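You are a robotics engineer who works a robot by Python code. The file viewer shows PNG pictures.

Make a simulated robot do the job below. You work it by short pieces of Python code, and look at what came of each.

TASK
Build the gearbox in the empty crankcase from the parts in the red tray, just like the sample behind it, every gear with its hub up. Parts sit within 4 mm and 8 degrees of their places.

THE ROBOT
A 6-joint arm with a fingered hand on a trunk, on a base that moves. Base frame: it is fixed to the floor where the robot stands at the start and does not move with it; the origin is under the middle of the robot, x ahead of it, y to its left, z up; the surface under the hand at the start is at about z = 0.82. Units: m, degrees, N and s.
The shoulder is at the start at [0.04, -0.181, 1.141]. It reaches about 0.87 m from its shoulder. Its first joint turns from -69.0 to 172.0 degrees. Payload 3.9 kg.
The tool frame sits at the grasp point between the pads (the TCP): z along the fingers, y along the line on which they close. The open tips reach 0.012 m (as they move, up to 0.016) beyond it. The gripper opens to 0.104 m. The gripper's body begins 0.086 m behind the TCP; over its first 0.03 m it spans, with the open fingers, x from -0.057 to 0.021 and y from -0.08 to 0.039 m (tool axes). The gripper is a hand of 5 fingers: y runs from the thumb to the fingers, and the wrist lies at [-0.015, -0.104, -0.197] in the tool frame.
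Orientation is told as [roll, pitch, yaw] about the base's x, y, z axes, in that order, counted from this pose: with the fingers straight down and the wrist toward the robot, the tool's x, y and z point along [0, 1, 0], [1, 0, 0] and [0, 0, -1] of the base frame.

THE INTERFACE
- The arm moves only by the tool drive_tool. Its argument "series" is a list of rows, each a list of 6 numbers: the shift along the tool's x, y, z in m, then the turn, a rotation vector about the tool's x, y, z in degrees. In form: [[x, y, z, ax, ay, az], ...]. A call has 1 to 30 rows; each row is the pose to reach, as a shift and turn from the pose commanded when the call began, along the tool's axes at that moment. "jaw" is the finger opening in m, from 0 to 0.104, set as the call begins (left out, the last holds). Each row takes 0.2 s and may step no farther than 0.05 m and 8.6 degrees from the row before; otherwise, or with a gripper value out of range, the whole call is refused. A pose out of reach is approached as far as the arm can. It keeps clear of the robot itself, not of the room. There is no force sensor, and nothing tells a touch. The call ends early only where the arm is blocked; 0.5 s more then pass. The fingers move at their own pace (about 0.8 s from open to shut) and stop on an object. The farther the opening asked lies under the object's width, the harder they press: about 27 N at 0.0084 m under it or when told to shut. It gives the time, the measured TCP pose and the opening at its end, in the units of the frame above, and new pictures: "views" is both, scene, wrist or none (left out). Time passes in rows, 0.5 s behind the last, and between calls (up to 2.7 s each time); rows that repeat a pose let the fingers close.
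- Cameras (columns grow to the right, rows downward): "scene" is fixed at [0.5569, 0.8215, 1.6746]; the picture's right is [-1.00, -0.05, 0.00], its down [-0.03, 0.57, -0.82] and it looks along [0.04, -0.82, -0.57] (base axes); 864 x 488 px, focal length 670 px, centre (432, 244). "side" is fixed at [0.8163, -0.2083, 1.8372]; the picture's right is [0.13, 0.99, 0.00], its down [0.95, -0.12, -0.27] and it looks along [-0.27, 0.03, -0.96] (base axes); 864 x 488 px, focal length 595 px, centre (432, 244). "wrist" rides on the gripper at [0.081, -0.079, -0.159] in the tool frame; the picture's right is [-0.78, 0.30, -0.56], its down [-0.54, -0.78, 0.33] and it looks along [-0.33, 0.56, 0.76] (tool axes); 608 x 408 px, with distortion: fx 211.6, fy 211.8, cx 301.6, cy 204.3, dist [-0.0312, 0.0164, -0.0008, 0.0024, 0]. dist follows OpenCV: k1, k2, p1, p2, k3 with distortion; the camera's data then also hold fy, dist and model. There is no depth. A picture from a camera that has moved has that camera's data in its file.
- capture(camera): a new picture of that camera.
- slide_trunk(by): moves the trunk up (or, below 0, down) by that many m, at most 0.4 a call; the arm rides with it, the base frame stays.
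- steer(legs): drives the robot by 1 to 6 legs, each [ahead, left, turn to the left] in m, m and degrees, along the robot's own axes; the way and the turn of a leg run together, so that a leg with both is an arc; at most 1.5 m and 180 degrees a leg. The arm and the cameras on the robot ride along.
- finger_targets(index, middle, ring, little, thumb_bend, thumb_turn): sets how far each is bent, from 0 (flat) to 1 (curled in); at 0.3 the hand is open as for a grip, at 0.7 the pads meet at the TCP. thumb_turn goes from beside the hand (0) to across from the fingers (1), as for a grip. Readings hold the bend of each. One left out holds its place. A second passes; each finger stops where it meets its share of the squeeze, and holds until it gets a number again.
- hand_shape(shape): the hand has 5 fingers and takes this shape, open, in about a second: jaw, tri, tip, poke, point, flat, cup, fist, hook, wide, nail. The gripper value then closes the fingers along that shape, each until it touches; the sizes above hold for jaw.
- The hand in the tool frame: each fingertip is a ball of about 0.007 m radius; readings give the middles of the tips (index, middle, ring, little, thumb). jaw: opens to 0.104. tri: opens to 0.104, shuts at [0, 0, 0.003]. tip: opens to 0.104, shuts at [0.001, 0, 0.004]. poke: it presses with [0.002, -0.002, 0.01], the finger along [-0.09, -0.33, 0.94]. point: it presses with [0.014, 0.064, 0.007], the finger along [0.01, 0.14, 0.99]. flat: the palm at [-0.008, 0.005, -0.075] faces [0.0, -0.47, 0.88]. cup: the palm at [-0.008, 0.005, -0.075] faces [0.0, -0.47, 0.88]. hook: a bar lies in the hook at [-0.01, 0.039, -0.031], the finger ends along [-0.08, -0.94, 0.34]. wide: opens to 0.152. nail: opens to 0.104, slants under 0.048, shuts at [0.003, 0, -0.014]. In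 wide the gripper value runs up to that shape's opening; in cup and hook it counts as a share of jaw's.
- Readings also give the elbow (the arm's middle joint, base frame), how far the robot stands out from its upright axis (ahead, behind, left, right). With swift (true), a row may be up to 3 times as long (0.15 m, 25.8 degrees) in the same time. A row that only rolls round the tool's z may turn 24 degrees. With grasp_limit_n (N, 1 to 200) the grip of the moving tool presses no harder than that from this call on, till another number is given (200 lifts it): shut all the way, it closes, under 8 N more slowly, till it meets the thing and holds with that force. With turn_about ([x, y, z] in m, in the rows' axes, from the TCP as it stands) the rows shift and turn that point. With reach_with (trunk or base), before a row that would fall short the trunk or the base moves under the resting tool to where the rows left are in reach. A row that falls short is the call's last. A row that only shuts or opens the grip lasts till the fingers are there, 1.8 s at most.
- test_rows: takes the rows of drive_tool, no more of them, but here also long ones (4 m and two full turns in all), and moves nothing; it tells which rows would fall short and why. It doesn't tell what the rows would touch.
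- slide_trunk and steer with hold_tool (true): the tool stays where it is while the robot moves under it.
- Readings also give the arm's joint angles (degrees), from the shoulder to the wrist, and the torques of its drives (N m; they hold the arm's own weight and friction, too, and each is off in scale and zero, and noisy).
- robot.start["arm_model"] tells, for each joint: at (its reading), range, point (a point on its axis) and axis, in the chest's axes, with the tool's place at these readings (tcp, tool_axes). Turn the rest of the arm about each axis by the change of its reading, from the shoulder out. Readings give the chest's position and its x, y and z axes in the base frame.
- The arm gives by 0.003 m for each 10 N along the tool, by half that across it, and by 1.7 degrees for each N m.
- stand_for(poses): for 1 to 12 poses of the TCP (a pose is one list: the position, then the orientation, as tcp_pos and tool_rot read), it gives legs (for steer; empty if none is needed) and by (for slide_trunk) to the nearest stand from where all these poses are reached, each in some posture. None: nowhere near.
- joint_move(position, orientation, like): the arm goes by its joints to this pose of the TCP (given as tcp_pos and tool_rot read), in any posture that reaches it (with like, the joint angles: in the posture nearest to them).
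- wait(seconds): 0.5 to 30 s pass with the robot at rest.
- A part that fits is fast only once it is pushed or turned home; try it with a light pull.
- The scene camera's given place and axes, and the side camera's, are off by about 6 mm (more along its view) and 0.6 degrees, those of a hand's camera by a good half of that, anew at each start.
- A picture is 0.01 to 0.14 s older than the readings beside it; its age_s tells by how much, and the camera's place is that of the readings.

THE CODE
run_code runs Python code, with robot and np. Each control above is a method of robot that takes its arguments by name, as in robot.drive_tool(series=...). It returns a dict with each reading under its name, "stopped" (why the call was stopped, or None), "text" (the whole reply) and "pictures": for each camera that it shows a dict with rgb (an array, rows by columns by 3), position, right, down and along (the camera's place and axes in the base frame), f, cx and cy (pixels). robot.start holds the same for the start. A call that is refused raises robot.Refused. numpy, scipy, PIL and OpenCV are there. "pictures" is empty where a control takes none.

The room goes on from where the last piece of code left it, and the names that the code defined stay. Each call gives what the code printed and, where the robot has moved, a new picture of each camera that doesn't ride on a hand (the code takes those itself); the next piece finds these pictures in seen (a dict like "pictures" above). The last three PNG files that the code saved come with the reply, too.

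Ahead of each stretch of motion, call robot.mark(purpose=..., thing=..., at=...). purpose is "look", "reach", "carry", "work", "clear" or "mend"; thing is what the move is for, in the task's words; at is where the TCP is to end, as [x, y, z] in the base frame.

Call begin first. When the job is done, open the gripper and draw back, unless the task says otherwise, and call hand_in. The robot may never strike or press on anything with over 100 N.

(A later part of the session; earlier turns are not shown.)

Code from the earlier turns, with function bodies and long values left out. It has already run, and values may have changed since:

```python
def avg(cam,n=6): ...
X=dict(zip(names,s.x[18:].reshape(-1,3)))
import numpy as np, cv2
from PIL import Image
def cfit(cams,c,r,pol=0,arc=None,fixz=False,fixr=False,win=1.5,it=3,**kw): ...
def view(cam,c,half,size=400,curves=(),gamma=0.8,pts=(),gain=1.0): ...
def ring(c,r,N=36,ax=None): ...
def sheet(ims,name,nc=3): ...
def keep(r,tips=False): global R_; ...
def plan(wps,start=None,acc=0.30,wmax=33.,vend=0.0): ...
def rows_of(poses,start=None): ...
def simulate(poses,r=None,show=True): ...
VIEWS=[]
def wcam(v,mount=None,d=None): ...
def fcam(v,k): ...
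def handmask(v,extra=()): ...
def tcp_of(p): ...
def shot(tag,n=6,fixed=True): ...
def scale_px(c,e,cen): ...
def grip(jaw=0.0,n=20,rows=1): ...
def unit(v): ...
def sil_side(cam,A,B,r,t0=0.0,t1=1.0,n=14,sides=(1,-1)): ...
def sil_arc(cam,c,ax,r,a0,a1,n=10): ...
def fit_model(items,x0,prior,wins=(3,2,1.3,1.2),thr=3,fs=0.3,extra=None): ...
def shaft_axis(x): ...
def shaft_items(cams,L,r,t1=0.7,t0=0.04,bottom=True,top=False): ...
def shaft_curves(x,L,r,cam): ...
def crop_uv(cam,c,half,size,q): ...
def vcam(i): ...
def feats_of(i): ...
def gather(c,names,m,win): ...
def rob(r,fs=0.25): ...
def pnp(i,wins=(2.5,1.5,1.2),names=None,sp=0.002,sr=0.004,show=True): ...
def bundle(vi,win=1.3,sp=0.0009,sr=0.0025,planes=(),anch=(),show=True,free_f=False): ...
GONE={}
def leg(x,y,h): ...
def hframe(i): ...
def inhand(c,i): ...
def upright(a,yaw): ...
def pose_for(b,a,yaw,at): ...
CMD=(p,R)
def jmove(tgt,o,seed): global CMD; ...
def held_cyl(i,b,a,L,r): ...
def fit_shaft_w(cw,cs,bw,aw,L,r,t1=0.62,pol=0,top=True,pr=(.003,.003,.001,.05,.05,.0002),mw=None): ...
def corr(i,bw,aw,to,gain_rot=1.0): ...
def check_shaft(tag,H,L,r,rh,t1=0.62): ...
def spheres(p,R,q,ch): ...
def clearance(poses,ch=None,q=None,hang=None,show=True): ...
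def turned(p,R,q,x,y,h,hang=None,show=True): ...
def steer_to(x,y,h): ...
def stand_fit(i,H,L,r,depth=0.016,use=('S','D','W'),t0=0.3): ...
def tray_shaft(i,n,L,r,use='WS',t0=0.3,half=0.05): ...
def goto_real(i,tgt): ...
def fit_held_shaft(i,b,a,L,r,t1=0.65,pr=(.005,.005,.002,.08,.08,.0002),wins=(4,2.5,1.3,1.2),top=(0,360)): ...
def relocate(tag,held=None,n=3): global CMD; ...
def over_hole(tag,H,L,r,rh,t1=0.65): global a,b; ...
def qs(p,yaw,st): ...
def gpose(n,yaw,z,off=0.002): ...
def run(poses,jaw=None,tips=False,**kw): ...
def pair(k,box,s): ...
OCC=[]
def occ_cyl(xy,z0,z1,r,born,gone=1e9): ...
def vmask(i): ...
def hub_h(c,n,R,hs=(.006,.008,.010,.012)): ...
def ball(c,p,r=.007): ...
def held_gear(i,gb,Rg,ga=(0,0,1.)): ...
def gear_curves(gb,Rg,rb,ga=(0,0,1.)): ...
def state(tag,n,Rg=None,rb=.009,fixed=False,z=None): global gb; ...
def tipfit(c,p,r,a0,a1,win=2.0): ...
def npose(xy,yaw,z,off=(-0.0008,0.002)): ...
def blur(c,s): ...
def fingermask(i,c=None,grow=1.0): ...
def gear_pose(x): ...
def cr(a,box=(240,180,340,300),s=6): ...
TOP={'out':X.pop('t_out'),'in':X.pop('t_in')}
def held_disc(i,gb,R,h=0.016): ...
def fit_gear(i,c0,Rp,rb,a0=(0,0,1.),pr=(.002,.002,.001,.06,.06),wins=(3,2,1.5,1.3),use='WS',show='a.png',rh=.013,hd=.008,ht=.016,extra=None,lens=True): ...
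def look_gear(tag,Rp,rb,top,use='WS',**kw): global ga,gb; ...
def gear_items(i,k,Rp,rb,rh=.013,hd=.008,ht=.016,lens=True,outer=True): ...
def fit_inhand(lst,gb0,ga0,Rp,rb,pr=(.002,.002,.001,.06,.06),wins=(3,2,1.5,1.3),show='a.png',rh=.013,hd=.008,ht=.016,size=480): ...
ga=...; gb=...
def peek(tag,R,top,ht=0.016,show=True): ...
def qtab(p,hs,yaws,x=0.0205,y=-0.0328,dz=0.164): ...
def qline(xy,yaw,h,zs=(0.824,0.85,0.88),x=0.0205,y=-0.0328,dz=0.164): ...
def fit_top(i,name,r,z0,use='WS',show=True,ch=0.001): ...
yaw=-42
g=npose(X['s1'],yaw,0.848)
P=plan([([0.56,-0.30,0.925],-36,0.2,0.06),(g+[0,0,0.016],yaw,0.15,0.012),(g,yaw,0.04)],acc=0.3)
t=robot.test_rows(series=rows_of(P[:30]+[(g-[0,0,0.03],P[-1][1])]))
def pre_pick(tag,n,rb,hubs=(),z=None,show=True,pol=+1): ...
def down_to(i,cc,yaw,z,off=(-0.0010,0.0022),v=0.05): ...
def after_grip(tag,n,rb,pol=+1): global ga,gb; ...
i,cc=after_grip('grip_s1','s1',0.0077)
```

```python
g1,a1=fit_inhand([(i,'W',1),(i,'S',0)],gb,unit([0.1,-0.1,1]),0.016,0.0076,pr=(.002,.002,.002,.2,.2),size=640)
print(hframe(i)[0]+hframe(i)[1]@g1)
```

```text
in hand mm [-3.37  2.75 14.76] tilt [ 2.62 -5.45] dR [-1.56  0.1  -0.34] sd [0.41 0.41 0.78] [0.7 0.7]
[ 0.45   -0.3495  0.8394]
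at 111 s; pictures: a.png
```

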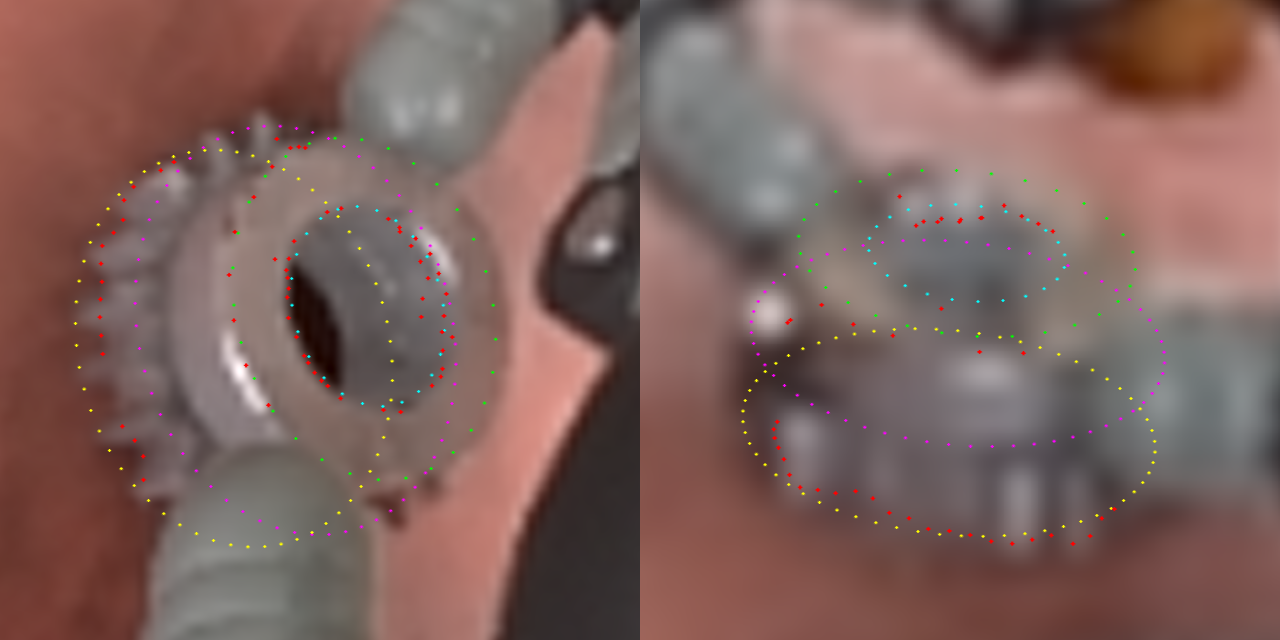

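```python
robot.mark(purpose='carry',thing='smallest bright gear',at=[0.791,0.026,0.915])
p,R=CMD
run([(p+[0,0,dz],R) for dz in (0.004,0.010,0.016)],tips=True)
def lifted(tag,Rp,rb,pr=(.002,.002,.004,.2,.2),**kw):
    global gb,ga
    v=shot(tag,8); i=len(VIEWS)-1; pnp(i,show=False)
    A,B=VIEWS[i-1]['W'],v['W']
    Image.fromarray(np.clip(np.hstack([cr(A),cr(B),np.clip(128+5*(cr(B)-cr(A)),0,255)]),0,255).astype(np.uint8)).save('b.png')
    gb,ga=fit_inhand([(i,'W',1),(i,'S',0)],gb,ga,Rp,rb,pr=pr,size=640,**kw); pt,RH=hframe(i)
    print('  real',np.round(pt,4),'-cmd',np.round((pt-CMD[0])*1000,1),'hub top',np.round(pt+RH@gb,4),'torq',R_['joint torques']); return i
gb,ga=g1,a1
i=lifted('lift_s1',0.016,0.0076)
```

```text
t 112.2 tcp [0.4512, -0.3551, 0.8397] [0.3, -0.2, -41.8] w 0.0193 stop None q [-35.7, 45.7, 117.1, -2.0, -75.1, 96.5] base [0.0219, -0.0305, 24.5] chest z 1.308
bend [0.72, 1.0, 1.0, 1.0, 0.5, 1.0] tips [[0.0023, 0.0155, -0.012], [-0.0091, -0.004, -0.0578], [-0.025, -0.0046, -0.0654], [-0.0363, -0.0063, -0.0706], [0.002, -0.024, -0.013]]
  off cmd mm [ 1.7 -0.6  1.2] deg [ 0.09 -0.35  0.2 ]
  view 46 lift_s1 settled [ 0.4518 -0.3562  0.8374] [  0.3   -0.2  -41.94] off cmd mm [ 2.3 -1.7 -1.1]
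  in hand mm [-4.72  3.6  17.29] tilt [-0.19 -0.04] dR [-0.01  0.09  1.07] sd [0.41 0.42 0.8 ] [0.63 0.58]
  real [ 0.4518 -0.3562  0.8374] -cmd [ 2.3 -1.7 -1.1] hub top [ 0.4506 -0.3504  0.8547] torq [2.43, 8.41, -0.45, 4.66, -1.37, -0.04, 0.03]
at 112 s; pictures: scene, side, b.png, a.png
```

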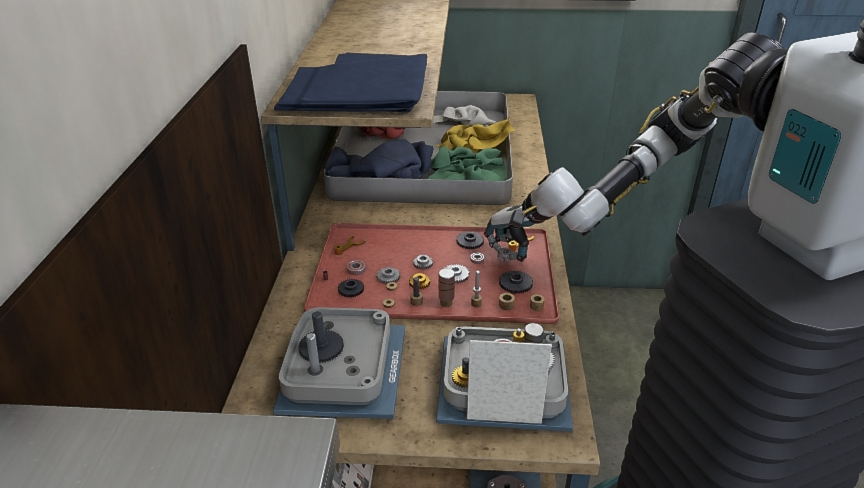

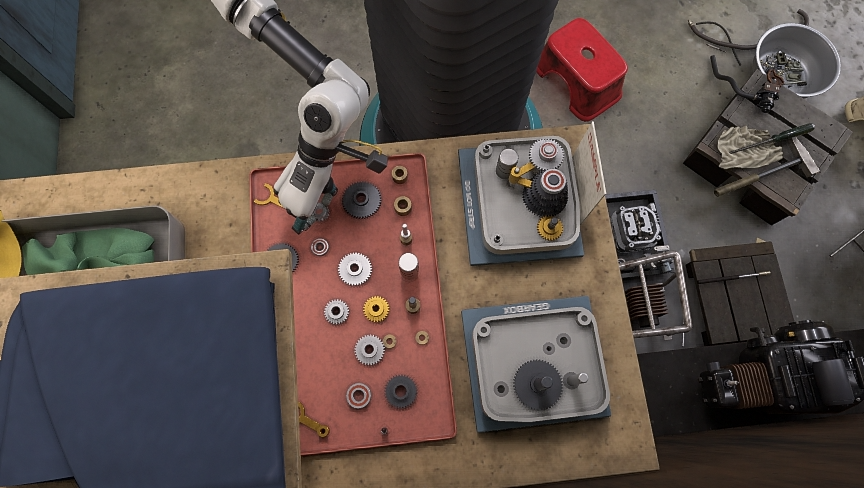

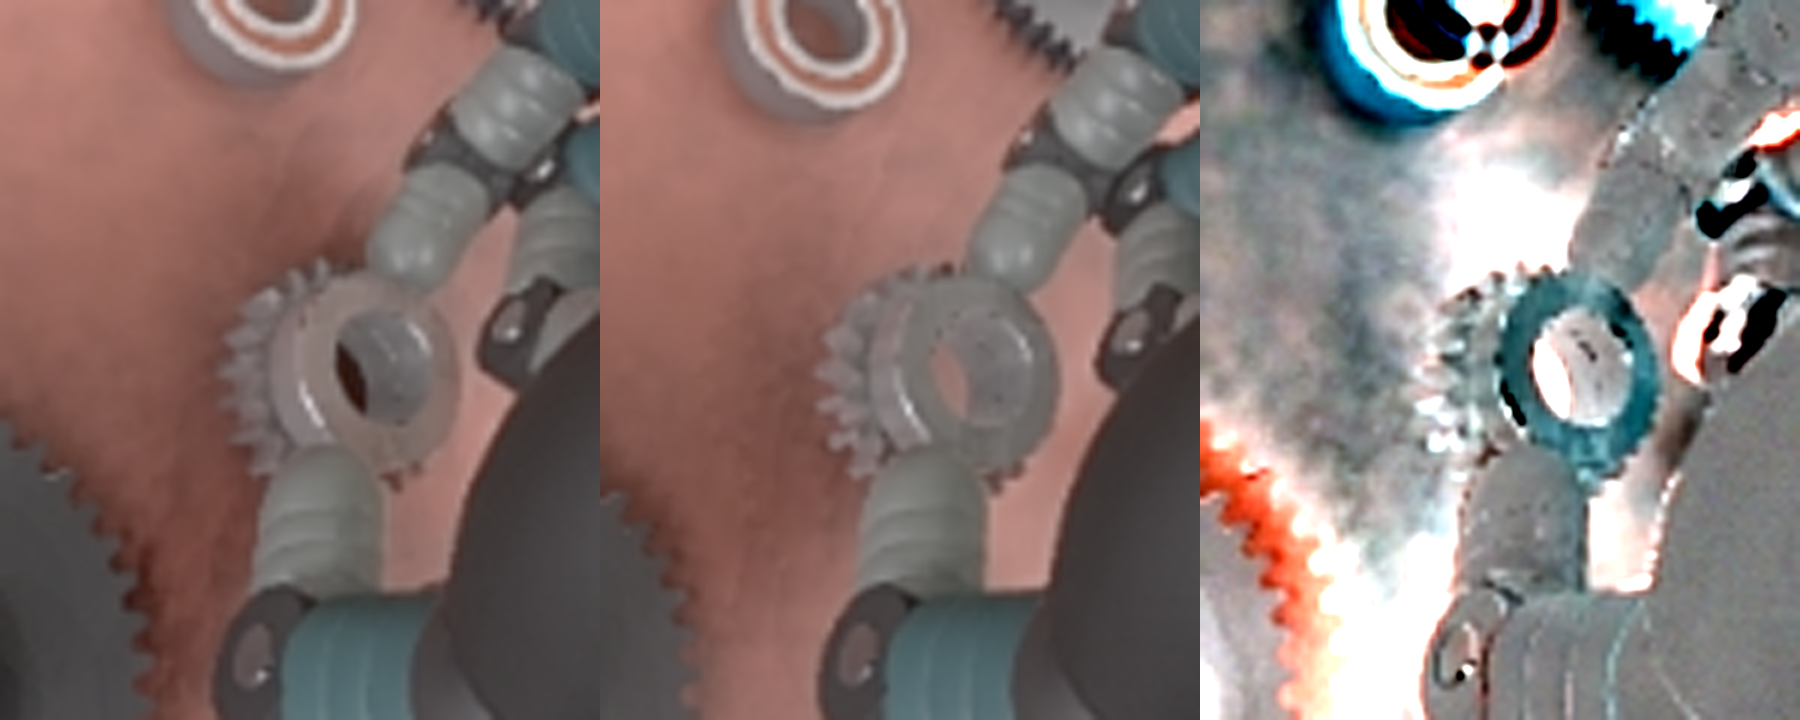

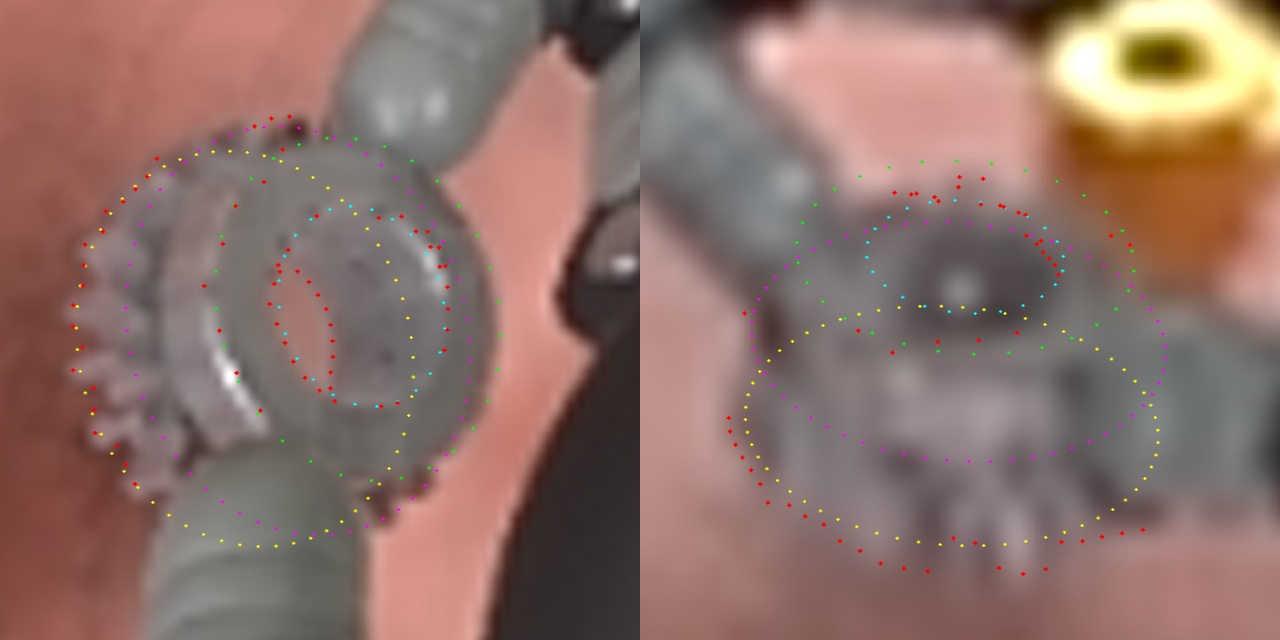

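```python
pnp(46,wins=(3,2,1.5,1.2)); print(VIEWS[46]['d'])
VIEWS[46]['S']=avg('scene',12); VIEWS[46]['D']=avg('side',8)
gb,ga=fit_inhand([(46,'W',1),(46,'S',0),(46,'D',0)],np.array([-0.0034,0.0027,0.0145]),unit([0.02,-0.04,1]),0.016,0.0076,pr=(.002,.002,.0007,.1,.1),size=640)
```

```text
pnp 46 mm [0. 0. 0.] deg [0. 0. 0.] sd [2. 2. 2.] {}
[0. 0. 0. 0. 0. 0.]
  in hand mm [-4.05  2.86 15.88] tilt [-0.11 -0.08] dR [0.24 0.14 0.94] sd [0.25 0.26 0.45] [0.62 0.58]
at 112 s; pictures: a.png
```

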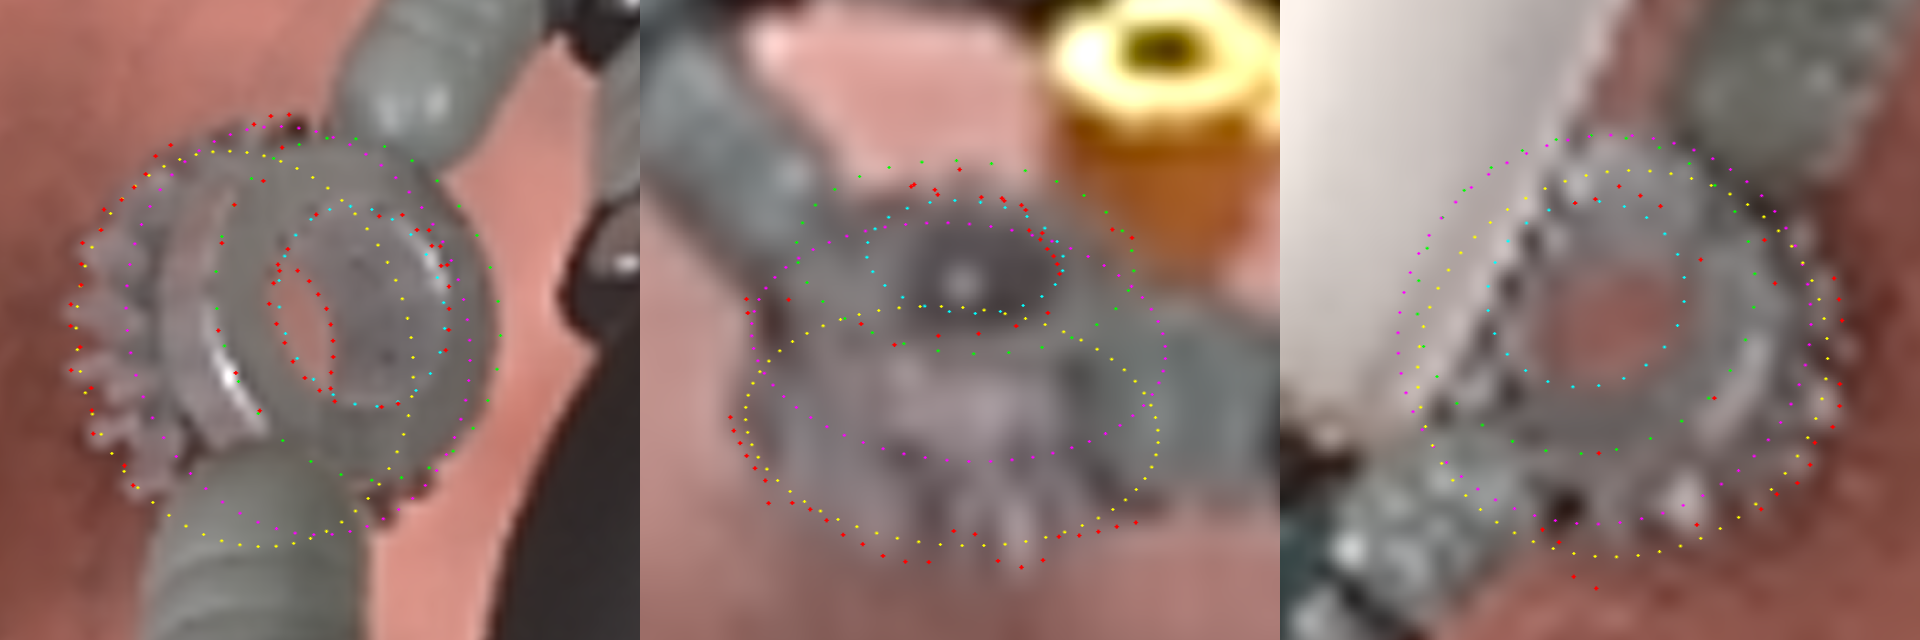

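```python
def vmask(i):
    v=VIEWS[i]; c=wcam(v); ex=[]
    for P in list(v.get('held',()))+[P for b_,g_,P in OCC if b_<=i<g_]:
        q=(P-c.pos)@c.R.T; ok=(q[:,2]>0.01)&(np.hypot(q[:,0],q[:,1])<2.3*q[:,2])
        if ok.sum()>=3: ex.append(P[ok])
    return handmask(v,ex)
pnp(46,wins=(3,2,1.5,1.2))
gb,ga=fit_inhand([(46,'W',1),(46,'S',0)],np.array([-0.0034,0.0027,0.0145]),unit([0.02,-0.04,1]),0.016,0.0076,pr=(.002,.002,.0015,.1,.1),size=640)
```

```text
pnp 46 mm [-0.48  1.2   0.26] deg [ 0.06 -0.04  0.12] sd [0.07 0.07 0.21] {'d2': (32, 0.17), 'd3': (23, 0.12), 's2': (32, 0.14), 's4': (32, 0.11), 'gold': (32, 0.15)}
  in hand mm [-4.18  2.97 16.13] tilt [-0.46 -0.13] dR [0.19 0.09 0.87] sd [0.39 0.4  0.75] [0.63 0.59]
at 112 s; pictures: a.png
```

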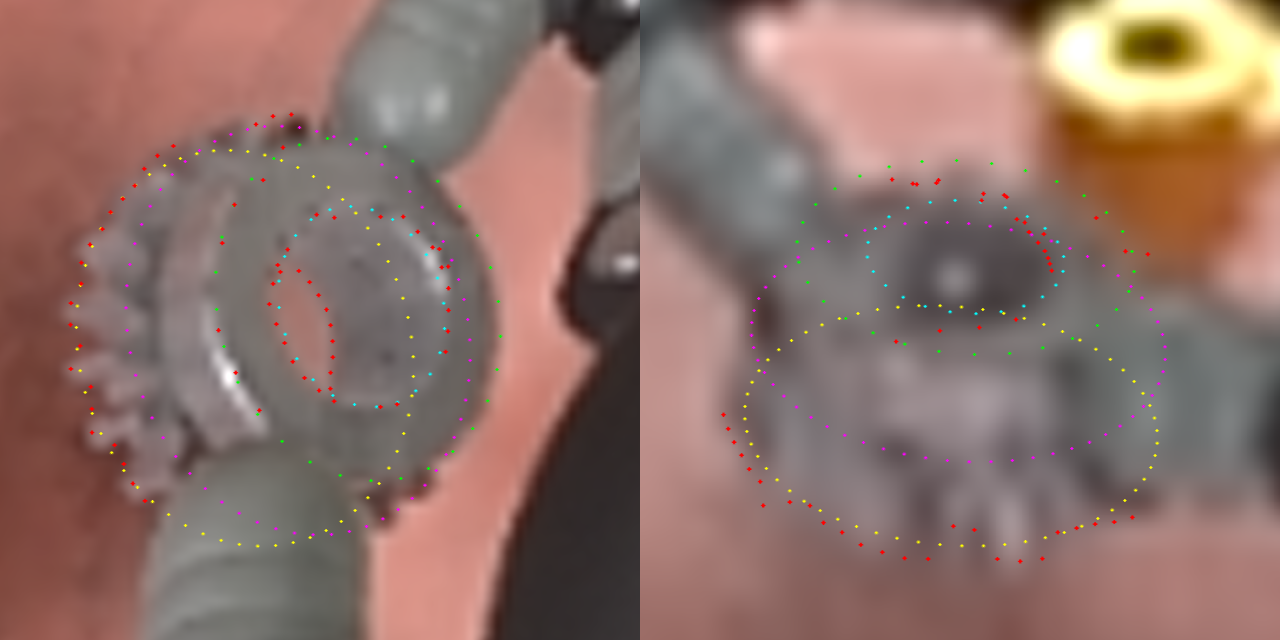

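```python
p,R=CMD
P=plan([(p+[0.004,0.002,0.022],yaw,0.08,0.012),([0.56,-0.30,0.925],-30,0.18,0.06),([0.735,-0.175,0.975],6,0.18)],acc=0.25)
q=clearance(P,hang=(0,0.02)); simulate(P); pp,RR,ch=turned(P[-1][0],P[-1][1],q,0.0205,-0.0328,38.5,hang=(0,0.02))
t=robot.test_rows(series=rows_of(P[:30])); print(t['text']); print(np.round([p for p,R in P],3))
```

```text
rows 14 err 0.0 qmin [-36.  22.  77.  -1. -85.  12.] qmax [ 35.  50. 120.  12. -76.  98.] qend [ 35.  22.  77.  12. -76.  12.] near {'table': (0.035, 0, 3)}
rows 14 err 0.0 qmin [-36.  22.  77.  -1. -85.  12.] qmax [ 35.  50. 120.  12. -76.  98.] step 10.0 elbow zmin 1.037
turn -> [ 0.747 -0.     0.975] [ 0.  0. 20.] near {}
every row is in reach
fingertips at the last pose, as now bent (base frame): [[0.751, -0.172, 0.988], [0.733, -0.185, 1.034], [0.733, -0.201, 1.041], [0.733, -0.213, 1.046], [0.711, -0.176, 0.989]]
[[ 0.451 -0.354  0.845]
 [ 0.456 -0.351  0.86 ]
 [ 0.476 -0.342  0.874]
 [ 0.502 -0.328  0.89 ]
 [ 0.53  -0.314  0.906]
 [ 0.558 -0.298  0.92 ]
 [ 0.586 -0.281  0.932]
 [ 0.614 -0.261  0.941]
 [ 0.642 -0.241  0.949]
 [ 0.67  -0.221  0.957]
 [ 0.697 -0.202  0.964]
 [ 0.717 -0.188  0.97 ]
 [ 0.73  -0.179  0.974]
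 [ 0.735 -0.175  0.975]]
at 112 s; pictures: scene, side
```

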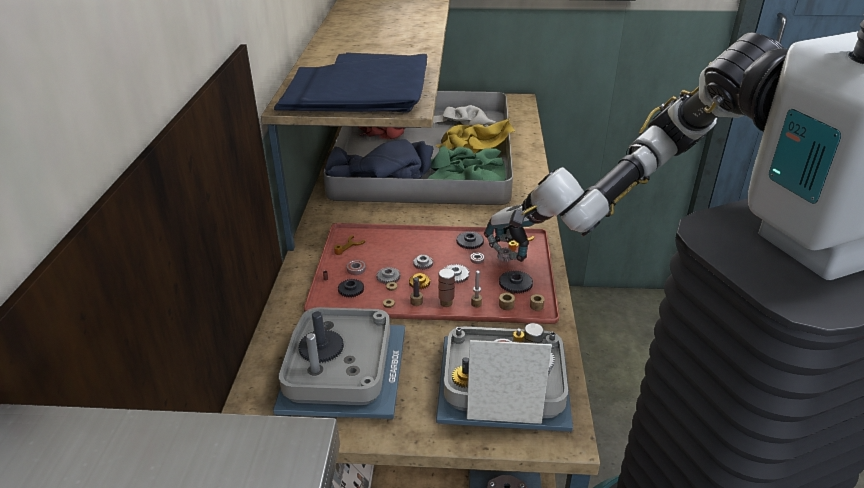

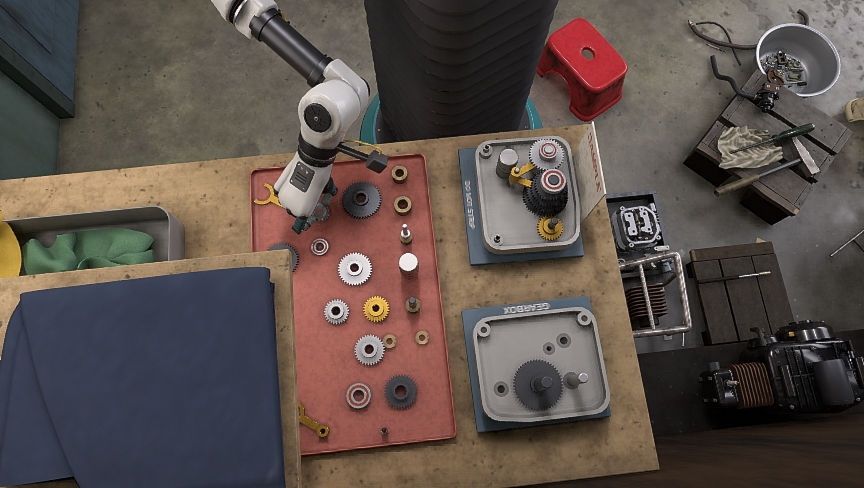

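```python
run(P)
steer_to(0.0205,-0.0328,38.5)
v=shot('turn_s1b',8); i=len(VIEWS)-1; v['held']=held_disc(i,gb,0.021); pnp(i,wins=(4,2.5,1.5,1.2)); CMD=vcam(i).tcp; print(R_['fingertips'])
A,B=VIEWS[i-1]['W'],v['W']
Image.fromarray(np.clip(np.hstack([cr(A),cr(B),np.clip(128+5*(cr(B)-cr(A)),0,255)]),0,255).astype(np.uint8)).save('b.png')
g1,a1=fit_inhand([(i,'W',1),(i,'S',0)],gb,ga,0.016,0.0076,pr=(.002,.002,.0015,.1,.1),size=640)
```

```text
t 116.2 tcp [0.7363, -0.1758, 0.9786] [0.0, -0.3, 6.1] w 0.0192 stop None q [34.0, 22.9, 79.4, 12.1, -77.4, 12.9] base [0.0219, -0.0305, 24.5] chest z 1.309
  off cmd mm [ 1.3 -0.8  3.6] deg [ 0.03 -0.3   0.1 ]
t 117.7 tcp [0.7473, -0.0059, 0.9786] [0.1, -0.1, 19.7] w 0.0192 stop None q [34.2, 22.9, 79.3, 12.2, -77.6, 12.8] base [0.0171, -0.0353, 37.7] chest z 1.3076
  view 47 turn_s1b settled [ 0.748  -0.0054  0.9766] [ 0.01  0.   19.67] off cmd mm [ 0.7  0.5 -2. ]
  pnp 47 mm [-0.07  0.35  0.79] deg [ 0.04 -0.07  0.02] sd [0.2  0.1  0.24] {'h_in': (19, 0.09), 'h_rod': (32, 0.07), 'h_drum': (32, 0.05), 'h_dA': (32, 0.11), 'h_dB': (32, 0.09), 'd4': (32, 0.09), 'ringB': (32, 0.09), 'bL': (32, 0.12), 'fk2': (32, 0.14)}
[[0.0023, 0.0155, -0.012], [-0.0091, -0.004, -0.0578], [-0.0253, -0.0049, -0.066], [-0.0369, -0.0057, -0.07], [0.0013, -0.0244, -0.0133]]
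  in hand mm [-5.96  4.99 19.6 ] tilt [ 4.84 -7.15] dR [-1.64 -0.03 -0.33] sd [0.28 0.3  0.54] [0.79 0.68]
at 118 s; pictures: scene, side, b.png, a.png
```

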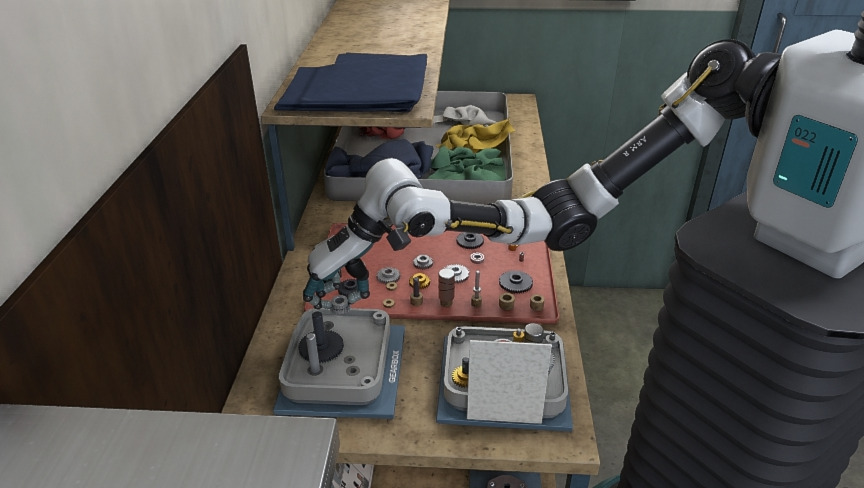

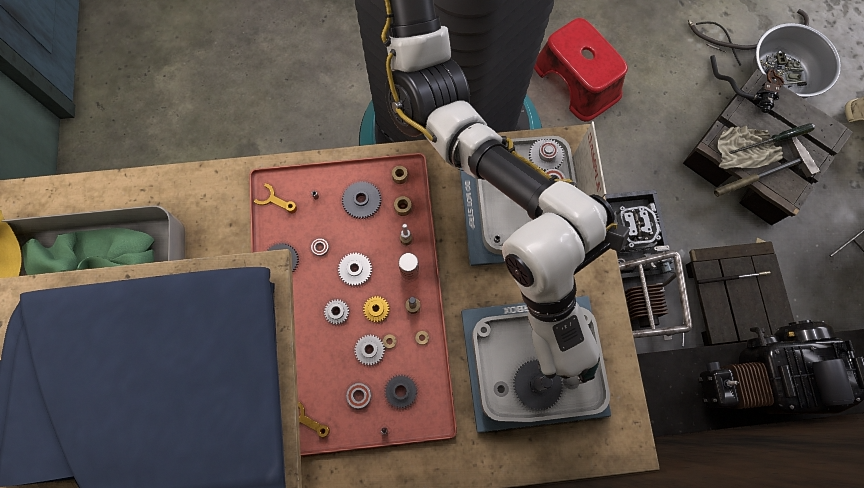

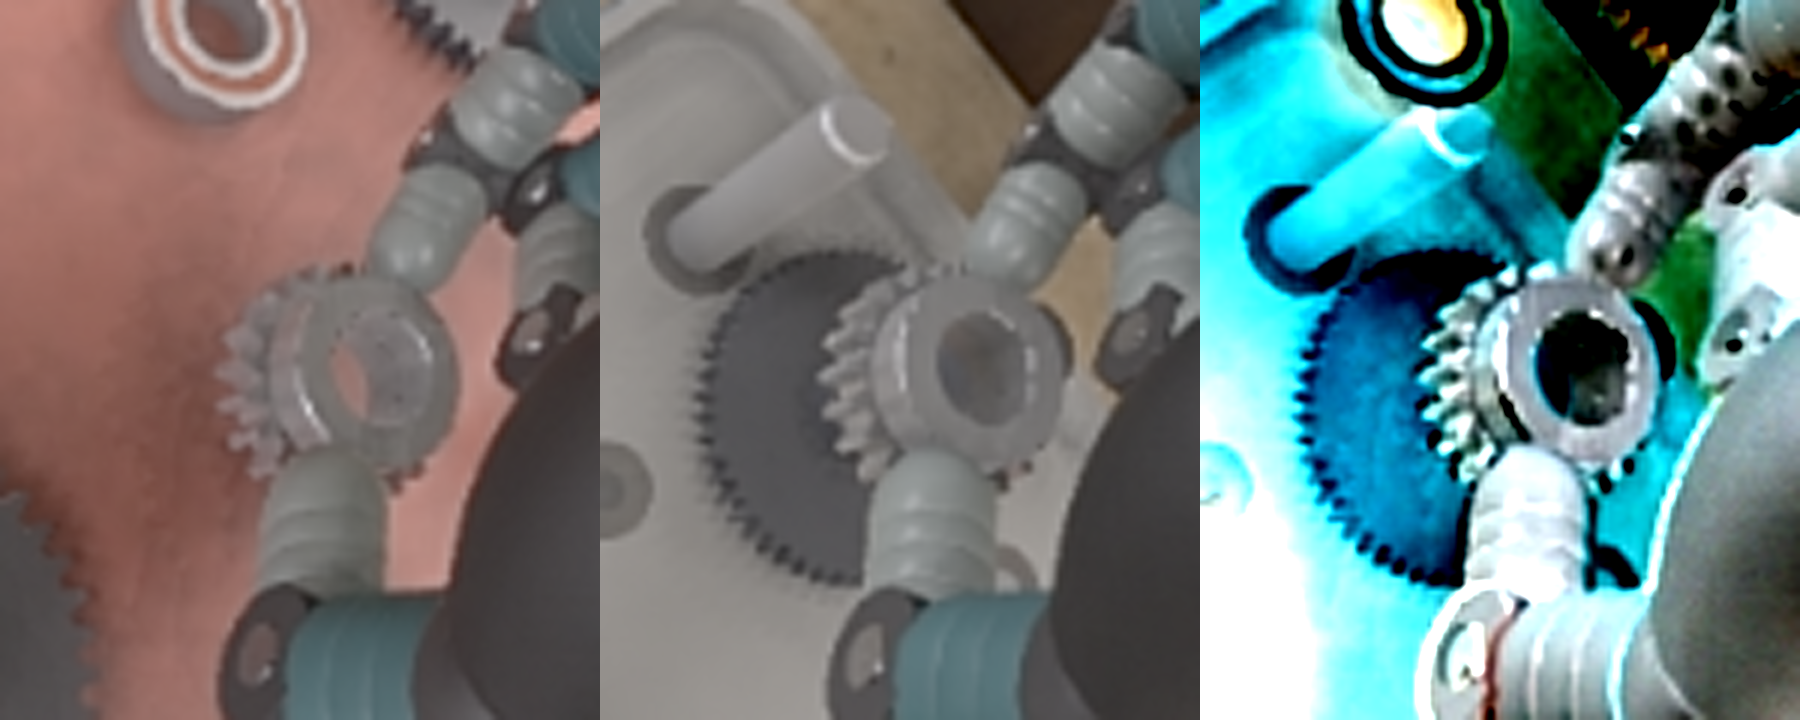

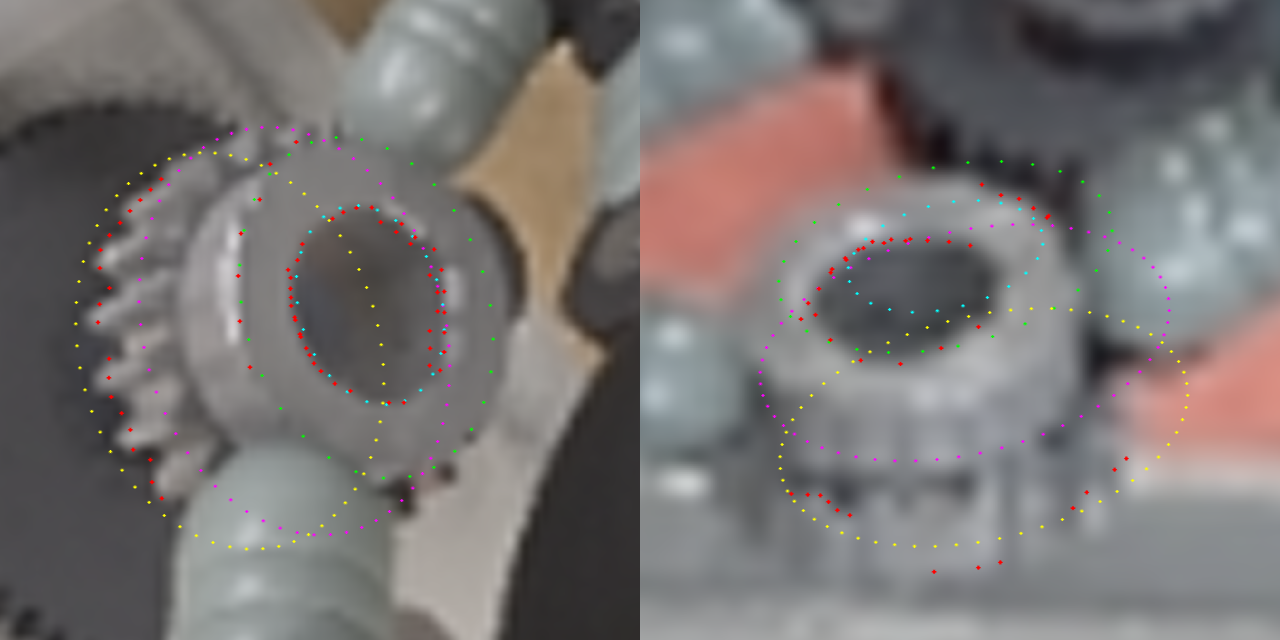

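```python
def parts_items(i,k,what,Rp,rb,rh=.013,hd=.008,ht=.016):
    """b bore rim (dark inside), B bore rim (any), l lens edges, h hub top far edge, H hub top near edge, f hub foot near, s hub sides, o outline of the teeth"""
    v=VIEWS[i]; c=vcam(i) if k=='W' else fcam(v,k); m=fingermask(i,c,0.9); c=inhand(c,i); cb=blur(c,1.7) if k=='W' else blur(c,0.7); sg=1 if k=='W' else 1.2; it=[]
    G=lambda x,d:(gear_pose(x)[0]-d*gear_pose(x)[1],gear_pose(x)[1]); j=5 if k=='W' else 7
    if 'o' in what:
        it.append((cb,m,lambda x,c:sil_arc(c,*G(x,hd),Rp+x[j],95,265,30),0,None,0.8*sg)); it.append((cb,m,lambda x,c:sil_arc(c,*G(x,ht),Rp+x[j],-85,85,30),0,None,0.8*sg))
    if 'h' in what: it.append((c,m,lambda x,c:sil_arc(c,*G(x,0.0003),rh,100,260,14),0,None,0.4*sg))
    if 'H' in what: it.append((c,m,lambda x,c:sil_arc(c,*G(x,0.0003),rh-0.0002,-80,80,12),0,None,0.6*sg))
    if 'f' in what: it.append((c,m,lambda x,c:sil_arc(c,*G(x,hd),rh,-70,70,12),0,None,0.5*sg))
    if 's' in what: it.append((c,m,lambda x,c:sil_side(c,G(x,0.001)[0],G(x,hd-0.001)[0],rh,n=4),0,None,0.4*sg))
    if 'l' in what:
        it.append((c,m,lambda x,c:sil_arc(c,*G(x,0.0004),rb+x[6],-50,50,10),0,None,0.3*sg)); it.append((c,m,lambda x,c:sil_arc(c,*G(x,ht-0.0004),rb+x[6],140,220,10),0,None,0.3*sg))
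    if 'b' in what: it.append((c,m,lambda x,c:sil_arc(c,*G(x,0.0002),rb+0.0001+x[6],-175,175,32),+1,None,0.35*sg))
    if 'B' in what: it.append((c,m,lambda x,c:sil_arc(c,*G(x,0.0002),rb+0.0001+x[6],-175,175,32),0,None,0.4*sg))
    return it
def fit_parts(lst,gb0,ga0,Rp,rb,pr=(.002,.002,.0015,.08,.08),wins=(3,2,1.5,1.3),show='a.png',rh=.013,hd=.008,ht=.016,size=640,thr=1.5):
    it=[];own=[]
    for i,k,what in lst:
        n0=len(it); it+=parts_items(i,k,what,Rp,rb,rh,hd,ht); own.append(range(n0,len(it)))
    x,sd,st,E=fit_model(it,[*gb0,ga0[0]/ga0[2],ga0[1]/ga0[2],0,0,0],list(pr)+[.0008,.00015,.0008],wins=wins,thr=thr)
    c,a=gear_pose(x); print('  in hand mm',np.round(c*1000,2),'tilt',np.round(np.degrees(x[3:5]),2),'dR',np.round(x[5:]*1000,2),'sd',np.round(sd[:3]*1000,2),np.round(np.degrees(sd[3:5]),2),st)
    if show:
        sheet([view(it[o[-1]][0],c-.006*a,max(Rp,rh)*1.25+.005,size,[ring(c,rh,30,a),ring(c-hd*a,Rp+0.0015,60,a),ring(c,rb,24,a),ring(c-ht*a,Rp+0.0015,60,a),ring(c-hd*a,rh,30,a)],gain=1.3,pts=np.vstack([E[q] for q in o])) for o in own],show,min(3,len(own)))
    return c,a
VIEWS[i]['S']=avg('scene',12)
g1,a1=fit_parts([(i,'W','bhf'),(i,'S','bhs')],np.array([-0.0035,0.0025,0.015]),unit([0,0,1]),0.016,0.0076)
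```

```text
in hand mm [-3.07  1.97 14.2 ] tilt [ 0.32 -0.83] dR [-0.   -0.08  0.  ] sd [0.12 0.16 0.24] [1.19 1.16] [(3, 1.05), (8, 0.15), (30, 0.22), (11, 0.68), (2, 0.25), (32, 0.19)]
at 118 s; pictures: a.png
```

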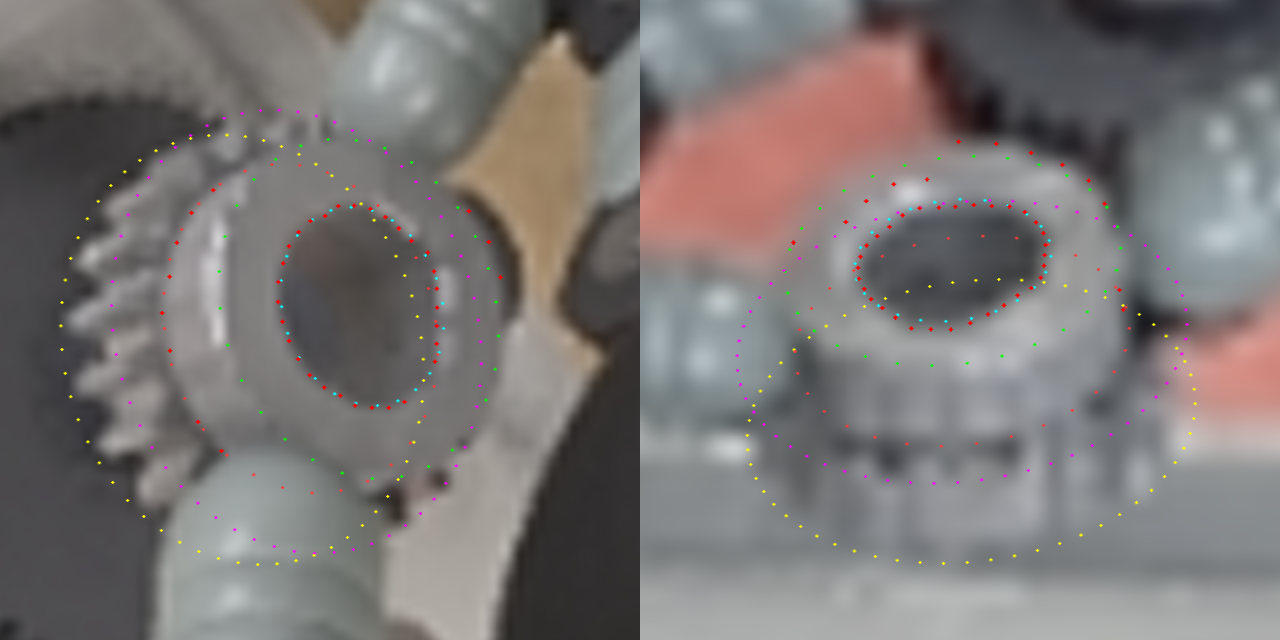

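```python
gb,ga=g1,unit([0.003,-0.008,1])
def above(top,yaw,gap,ht=0.016): return pose_for(gb-ht*ga,ga,yaw,np.asarray(top)+[0,0,gap])
pc,Rc=above(TOP['in'],25,0.003); pc=pc-[0,0,0.0]
P=plan([(pc+[0,0,0.016],Rc,0.10,0.008),(pc,Rc,0.03)],acc=0.25); clearance(P); run(P)
i=peek('s1_near',0.017,TOP['in'],show=False)
g1,a1=fit_parts([(i,'W','bhf'),(i,'S','bhs')],gb,ga,0.016,0.0076)
pt,RH=hframe(i); print('with new fit',np.round((pt+RH@(g1-0.016*a1)-TOP['in'])*1000,2))
```

```text
rows 7 err 0.0 qmin [ 35.  19.  53.  12. -76.   1.] qmax [ 47.  23.  77.  12. -64.  12.] qend [ 47.  19.  53.  12. -64.   1.] near {}
t 119.5 tcp [0.7938, 0.0264, 0.9467] [-0.3, 0.0, 24.9] w 0.0192 stop None q [46.0, 19.2, 55.1, 11.9, -64.8, 2.0] base [0.0171, -0.0353, 37.7] chest z 1.3075
  off cmd mm [-1.  -1.2  0.4] deg [ 0.07  0.22 -0.1 ]
  view 48 s1_near settled [0.7935 0.0279 0.9475] [-0.4   0.01 24.88] off cmd mm [-1.3  0.3  1.2]
  real [0.7942 0.0272 0.9473] -cmd mm [-0.6 -0.4  1. ] bottom-top mm [-0.56 -0.41  4.01] axis [ 0.1 -0.1] torq [20.32, 5.22, -0.54, 7.52, -0.94, 0.95, 0.07]
  in hand mm [-3.09  2.12 14.51] tilt [-2.84  1.26] dR [ 0.   -0.16  0.  ] sd [0.12 0.15 0.23] [1.27 1.2 ] [(3, 0.26), (9, 0.18), (28, 0.39), (13, 0.49), (3, 0.51), (32, 0.2)]
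with new fit [ 0.32 -0.36  4.35]
at 119 s; pictures: scene, side, a.png
```

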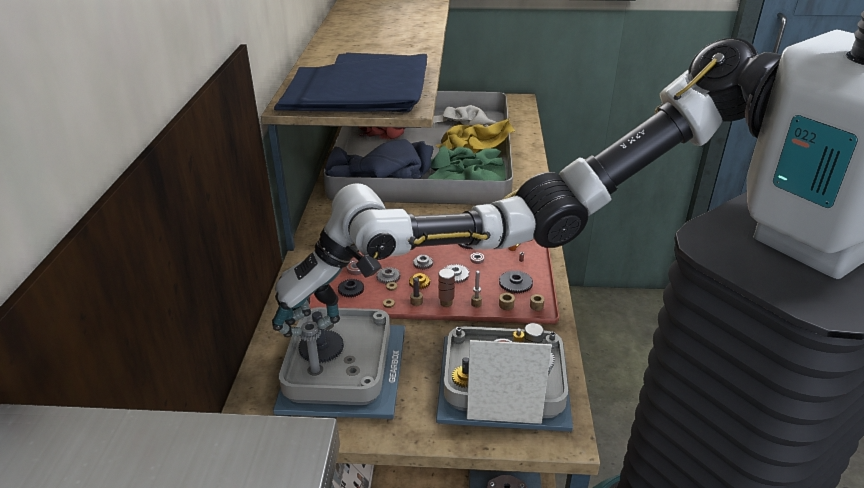

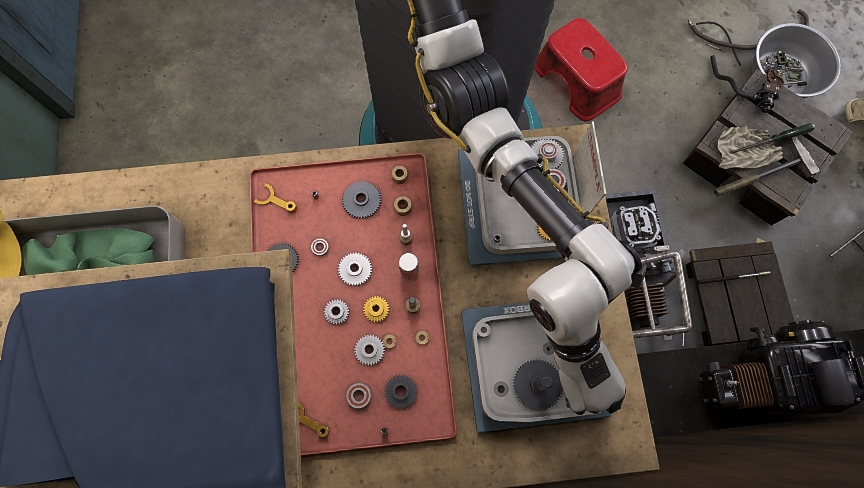

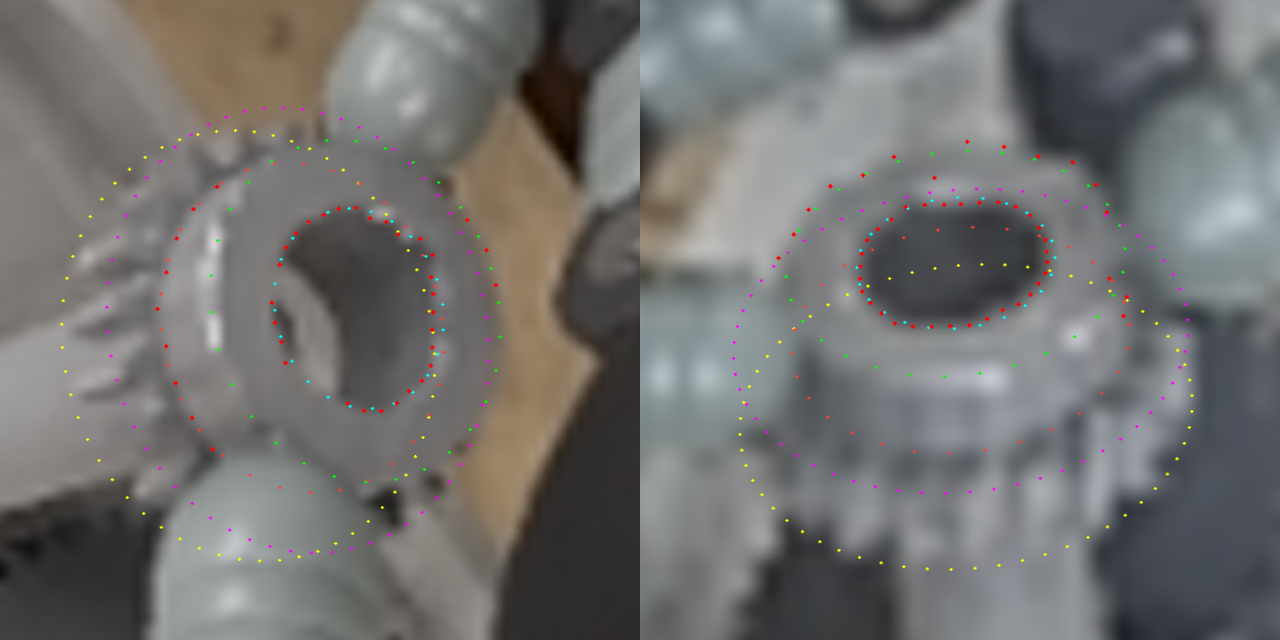

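```python
def enter(d,dz):
    p,R=CMD; d=np.array([d[0],d[1],0.]); n=max(3,int(np.ceil(dz/0.003)))
    zs=np.linspace(0,dz,n+1)[1:]; zs[0]*=0.4
    return run([(p+d-[0,0,z],R) for z in zs])
enter((0.0003,0.0004),0.010)
i=peek('s1_enter',0.017,TOP['in'])
```

```text
t 120.7 tcp [0.7932, 0.0286, 0.9358] [-0.3, 0.0, 24.9] w 0.0192 stop None q [46.0, 18.8, 53.1, 11.6, -62.8, 1.8] base [0.0171, -0.0353, 37.7] chest z 1.3075
  off cmd mm [-1.9  0.6 -0.5] deg [ 0.07  0.22 -0.1 ]
  view 49 s1_enter settled [0.795  0.0288 0.9346] [-0.37 -0.03 24.83] off cmd mm [-0.1  0.8 -1.7]
  real [0.7945 0.0288 0.9356] -cmd mm [-0.6  0.7 -0.7] bottom-top mm [-0.25  1.14 -7.71] axis [ 0.  -0.1] torq [20.78, 5.12, -0.73, 7.53, -0.91, 0.92, 0.03]
at 121 s; pictures: scene, side, b.png
```

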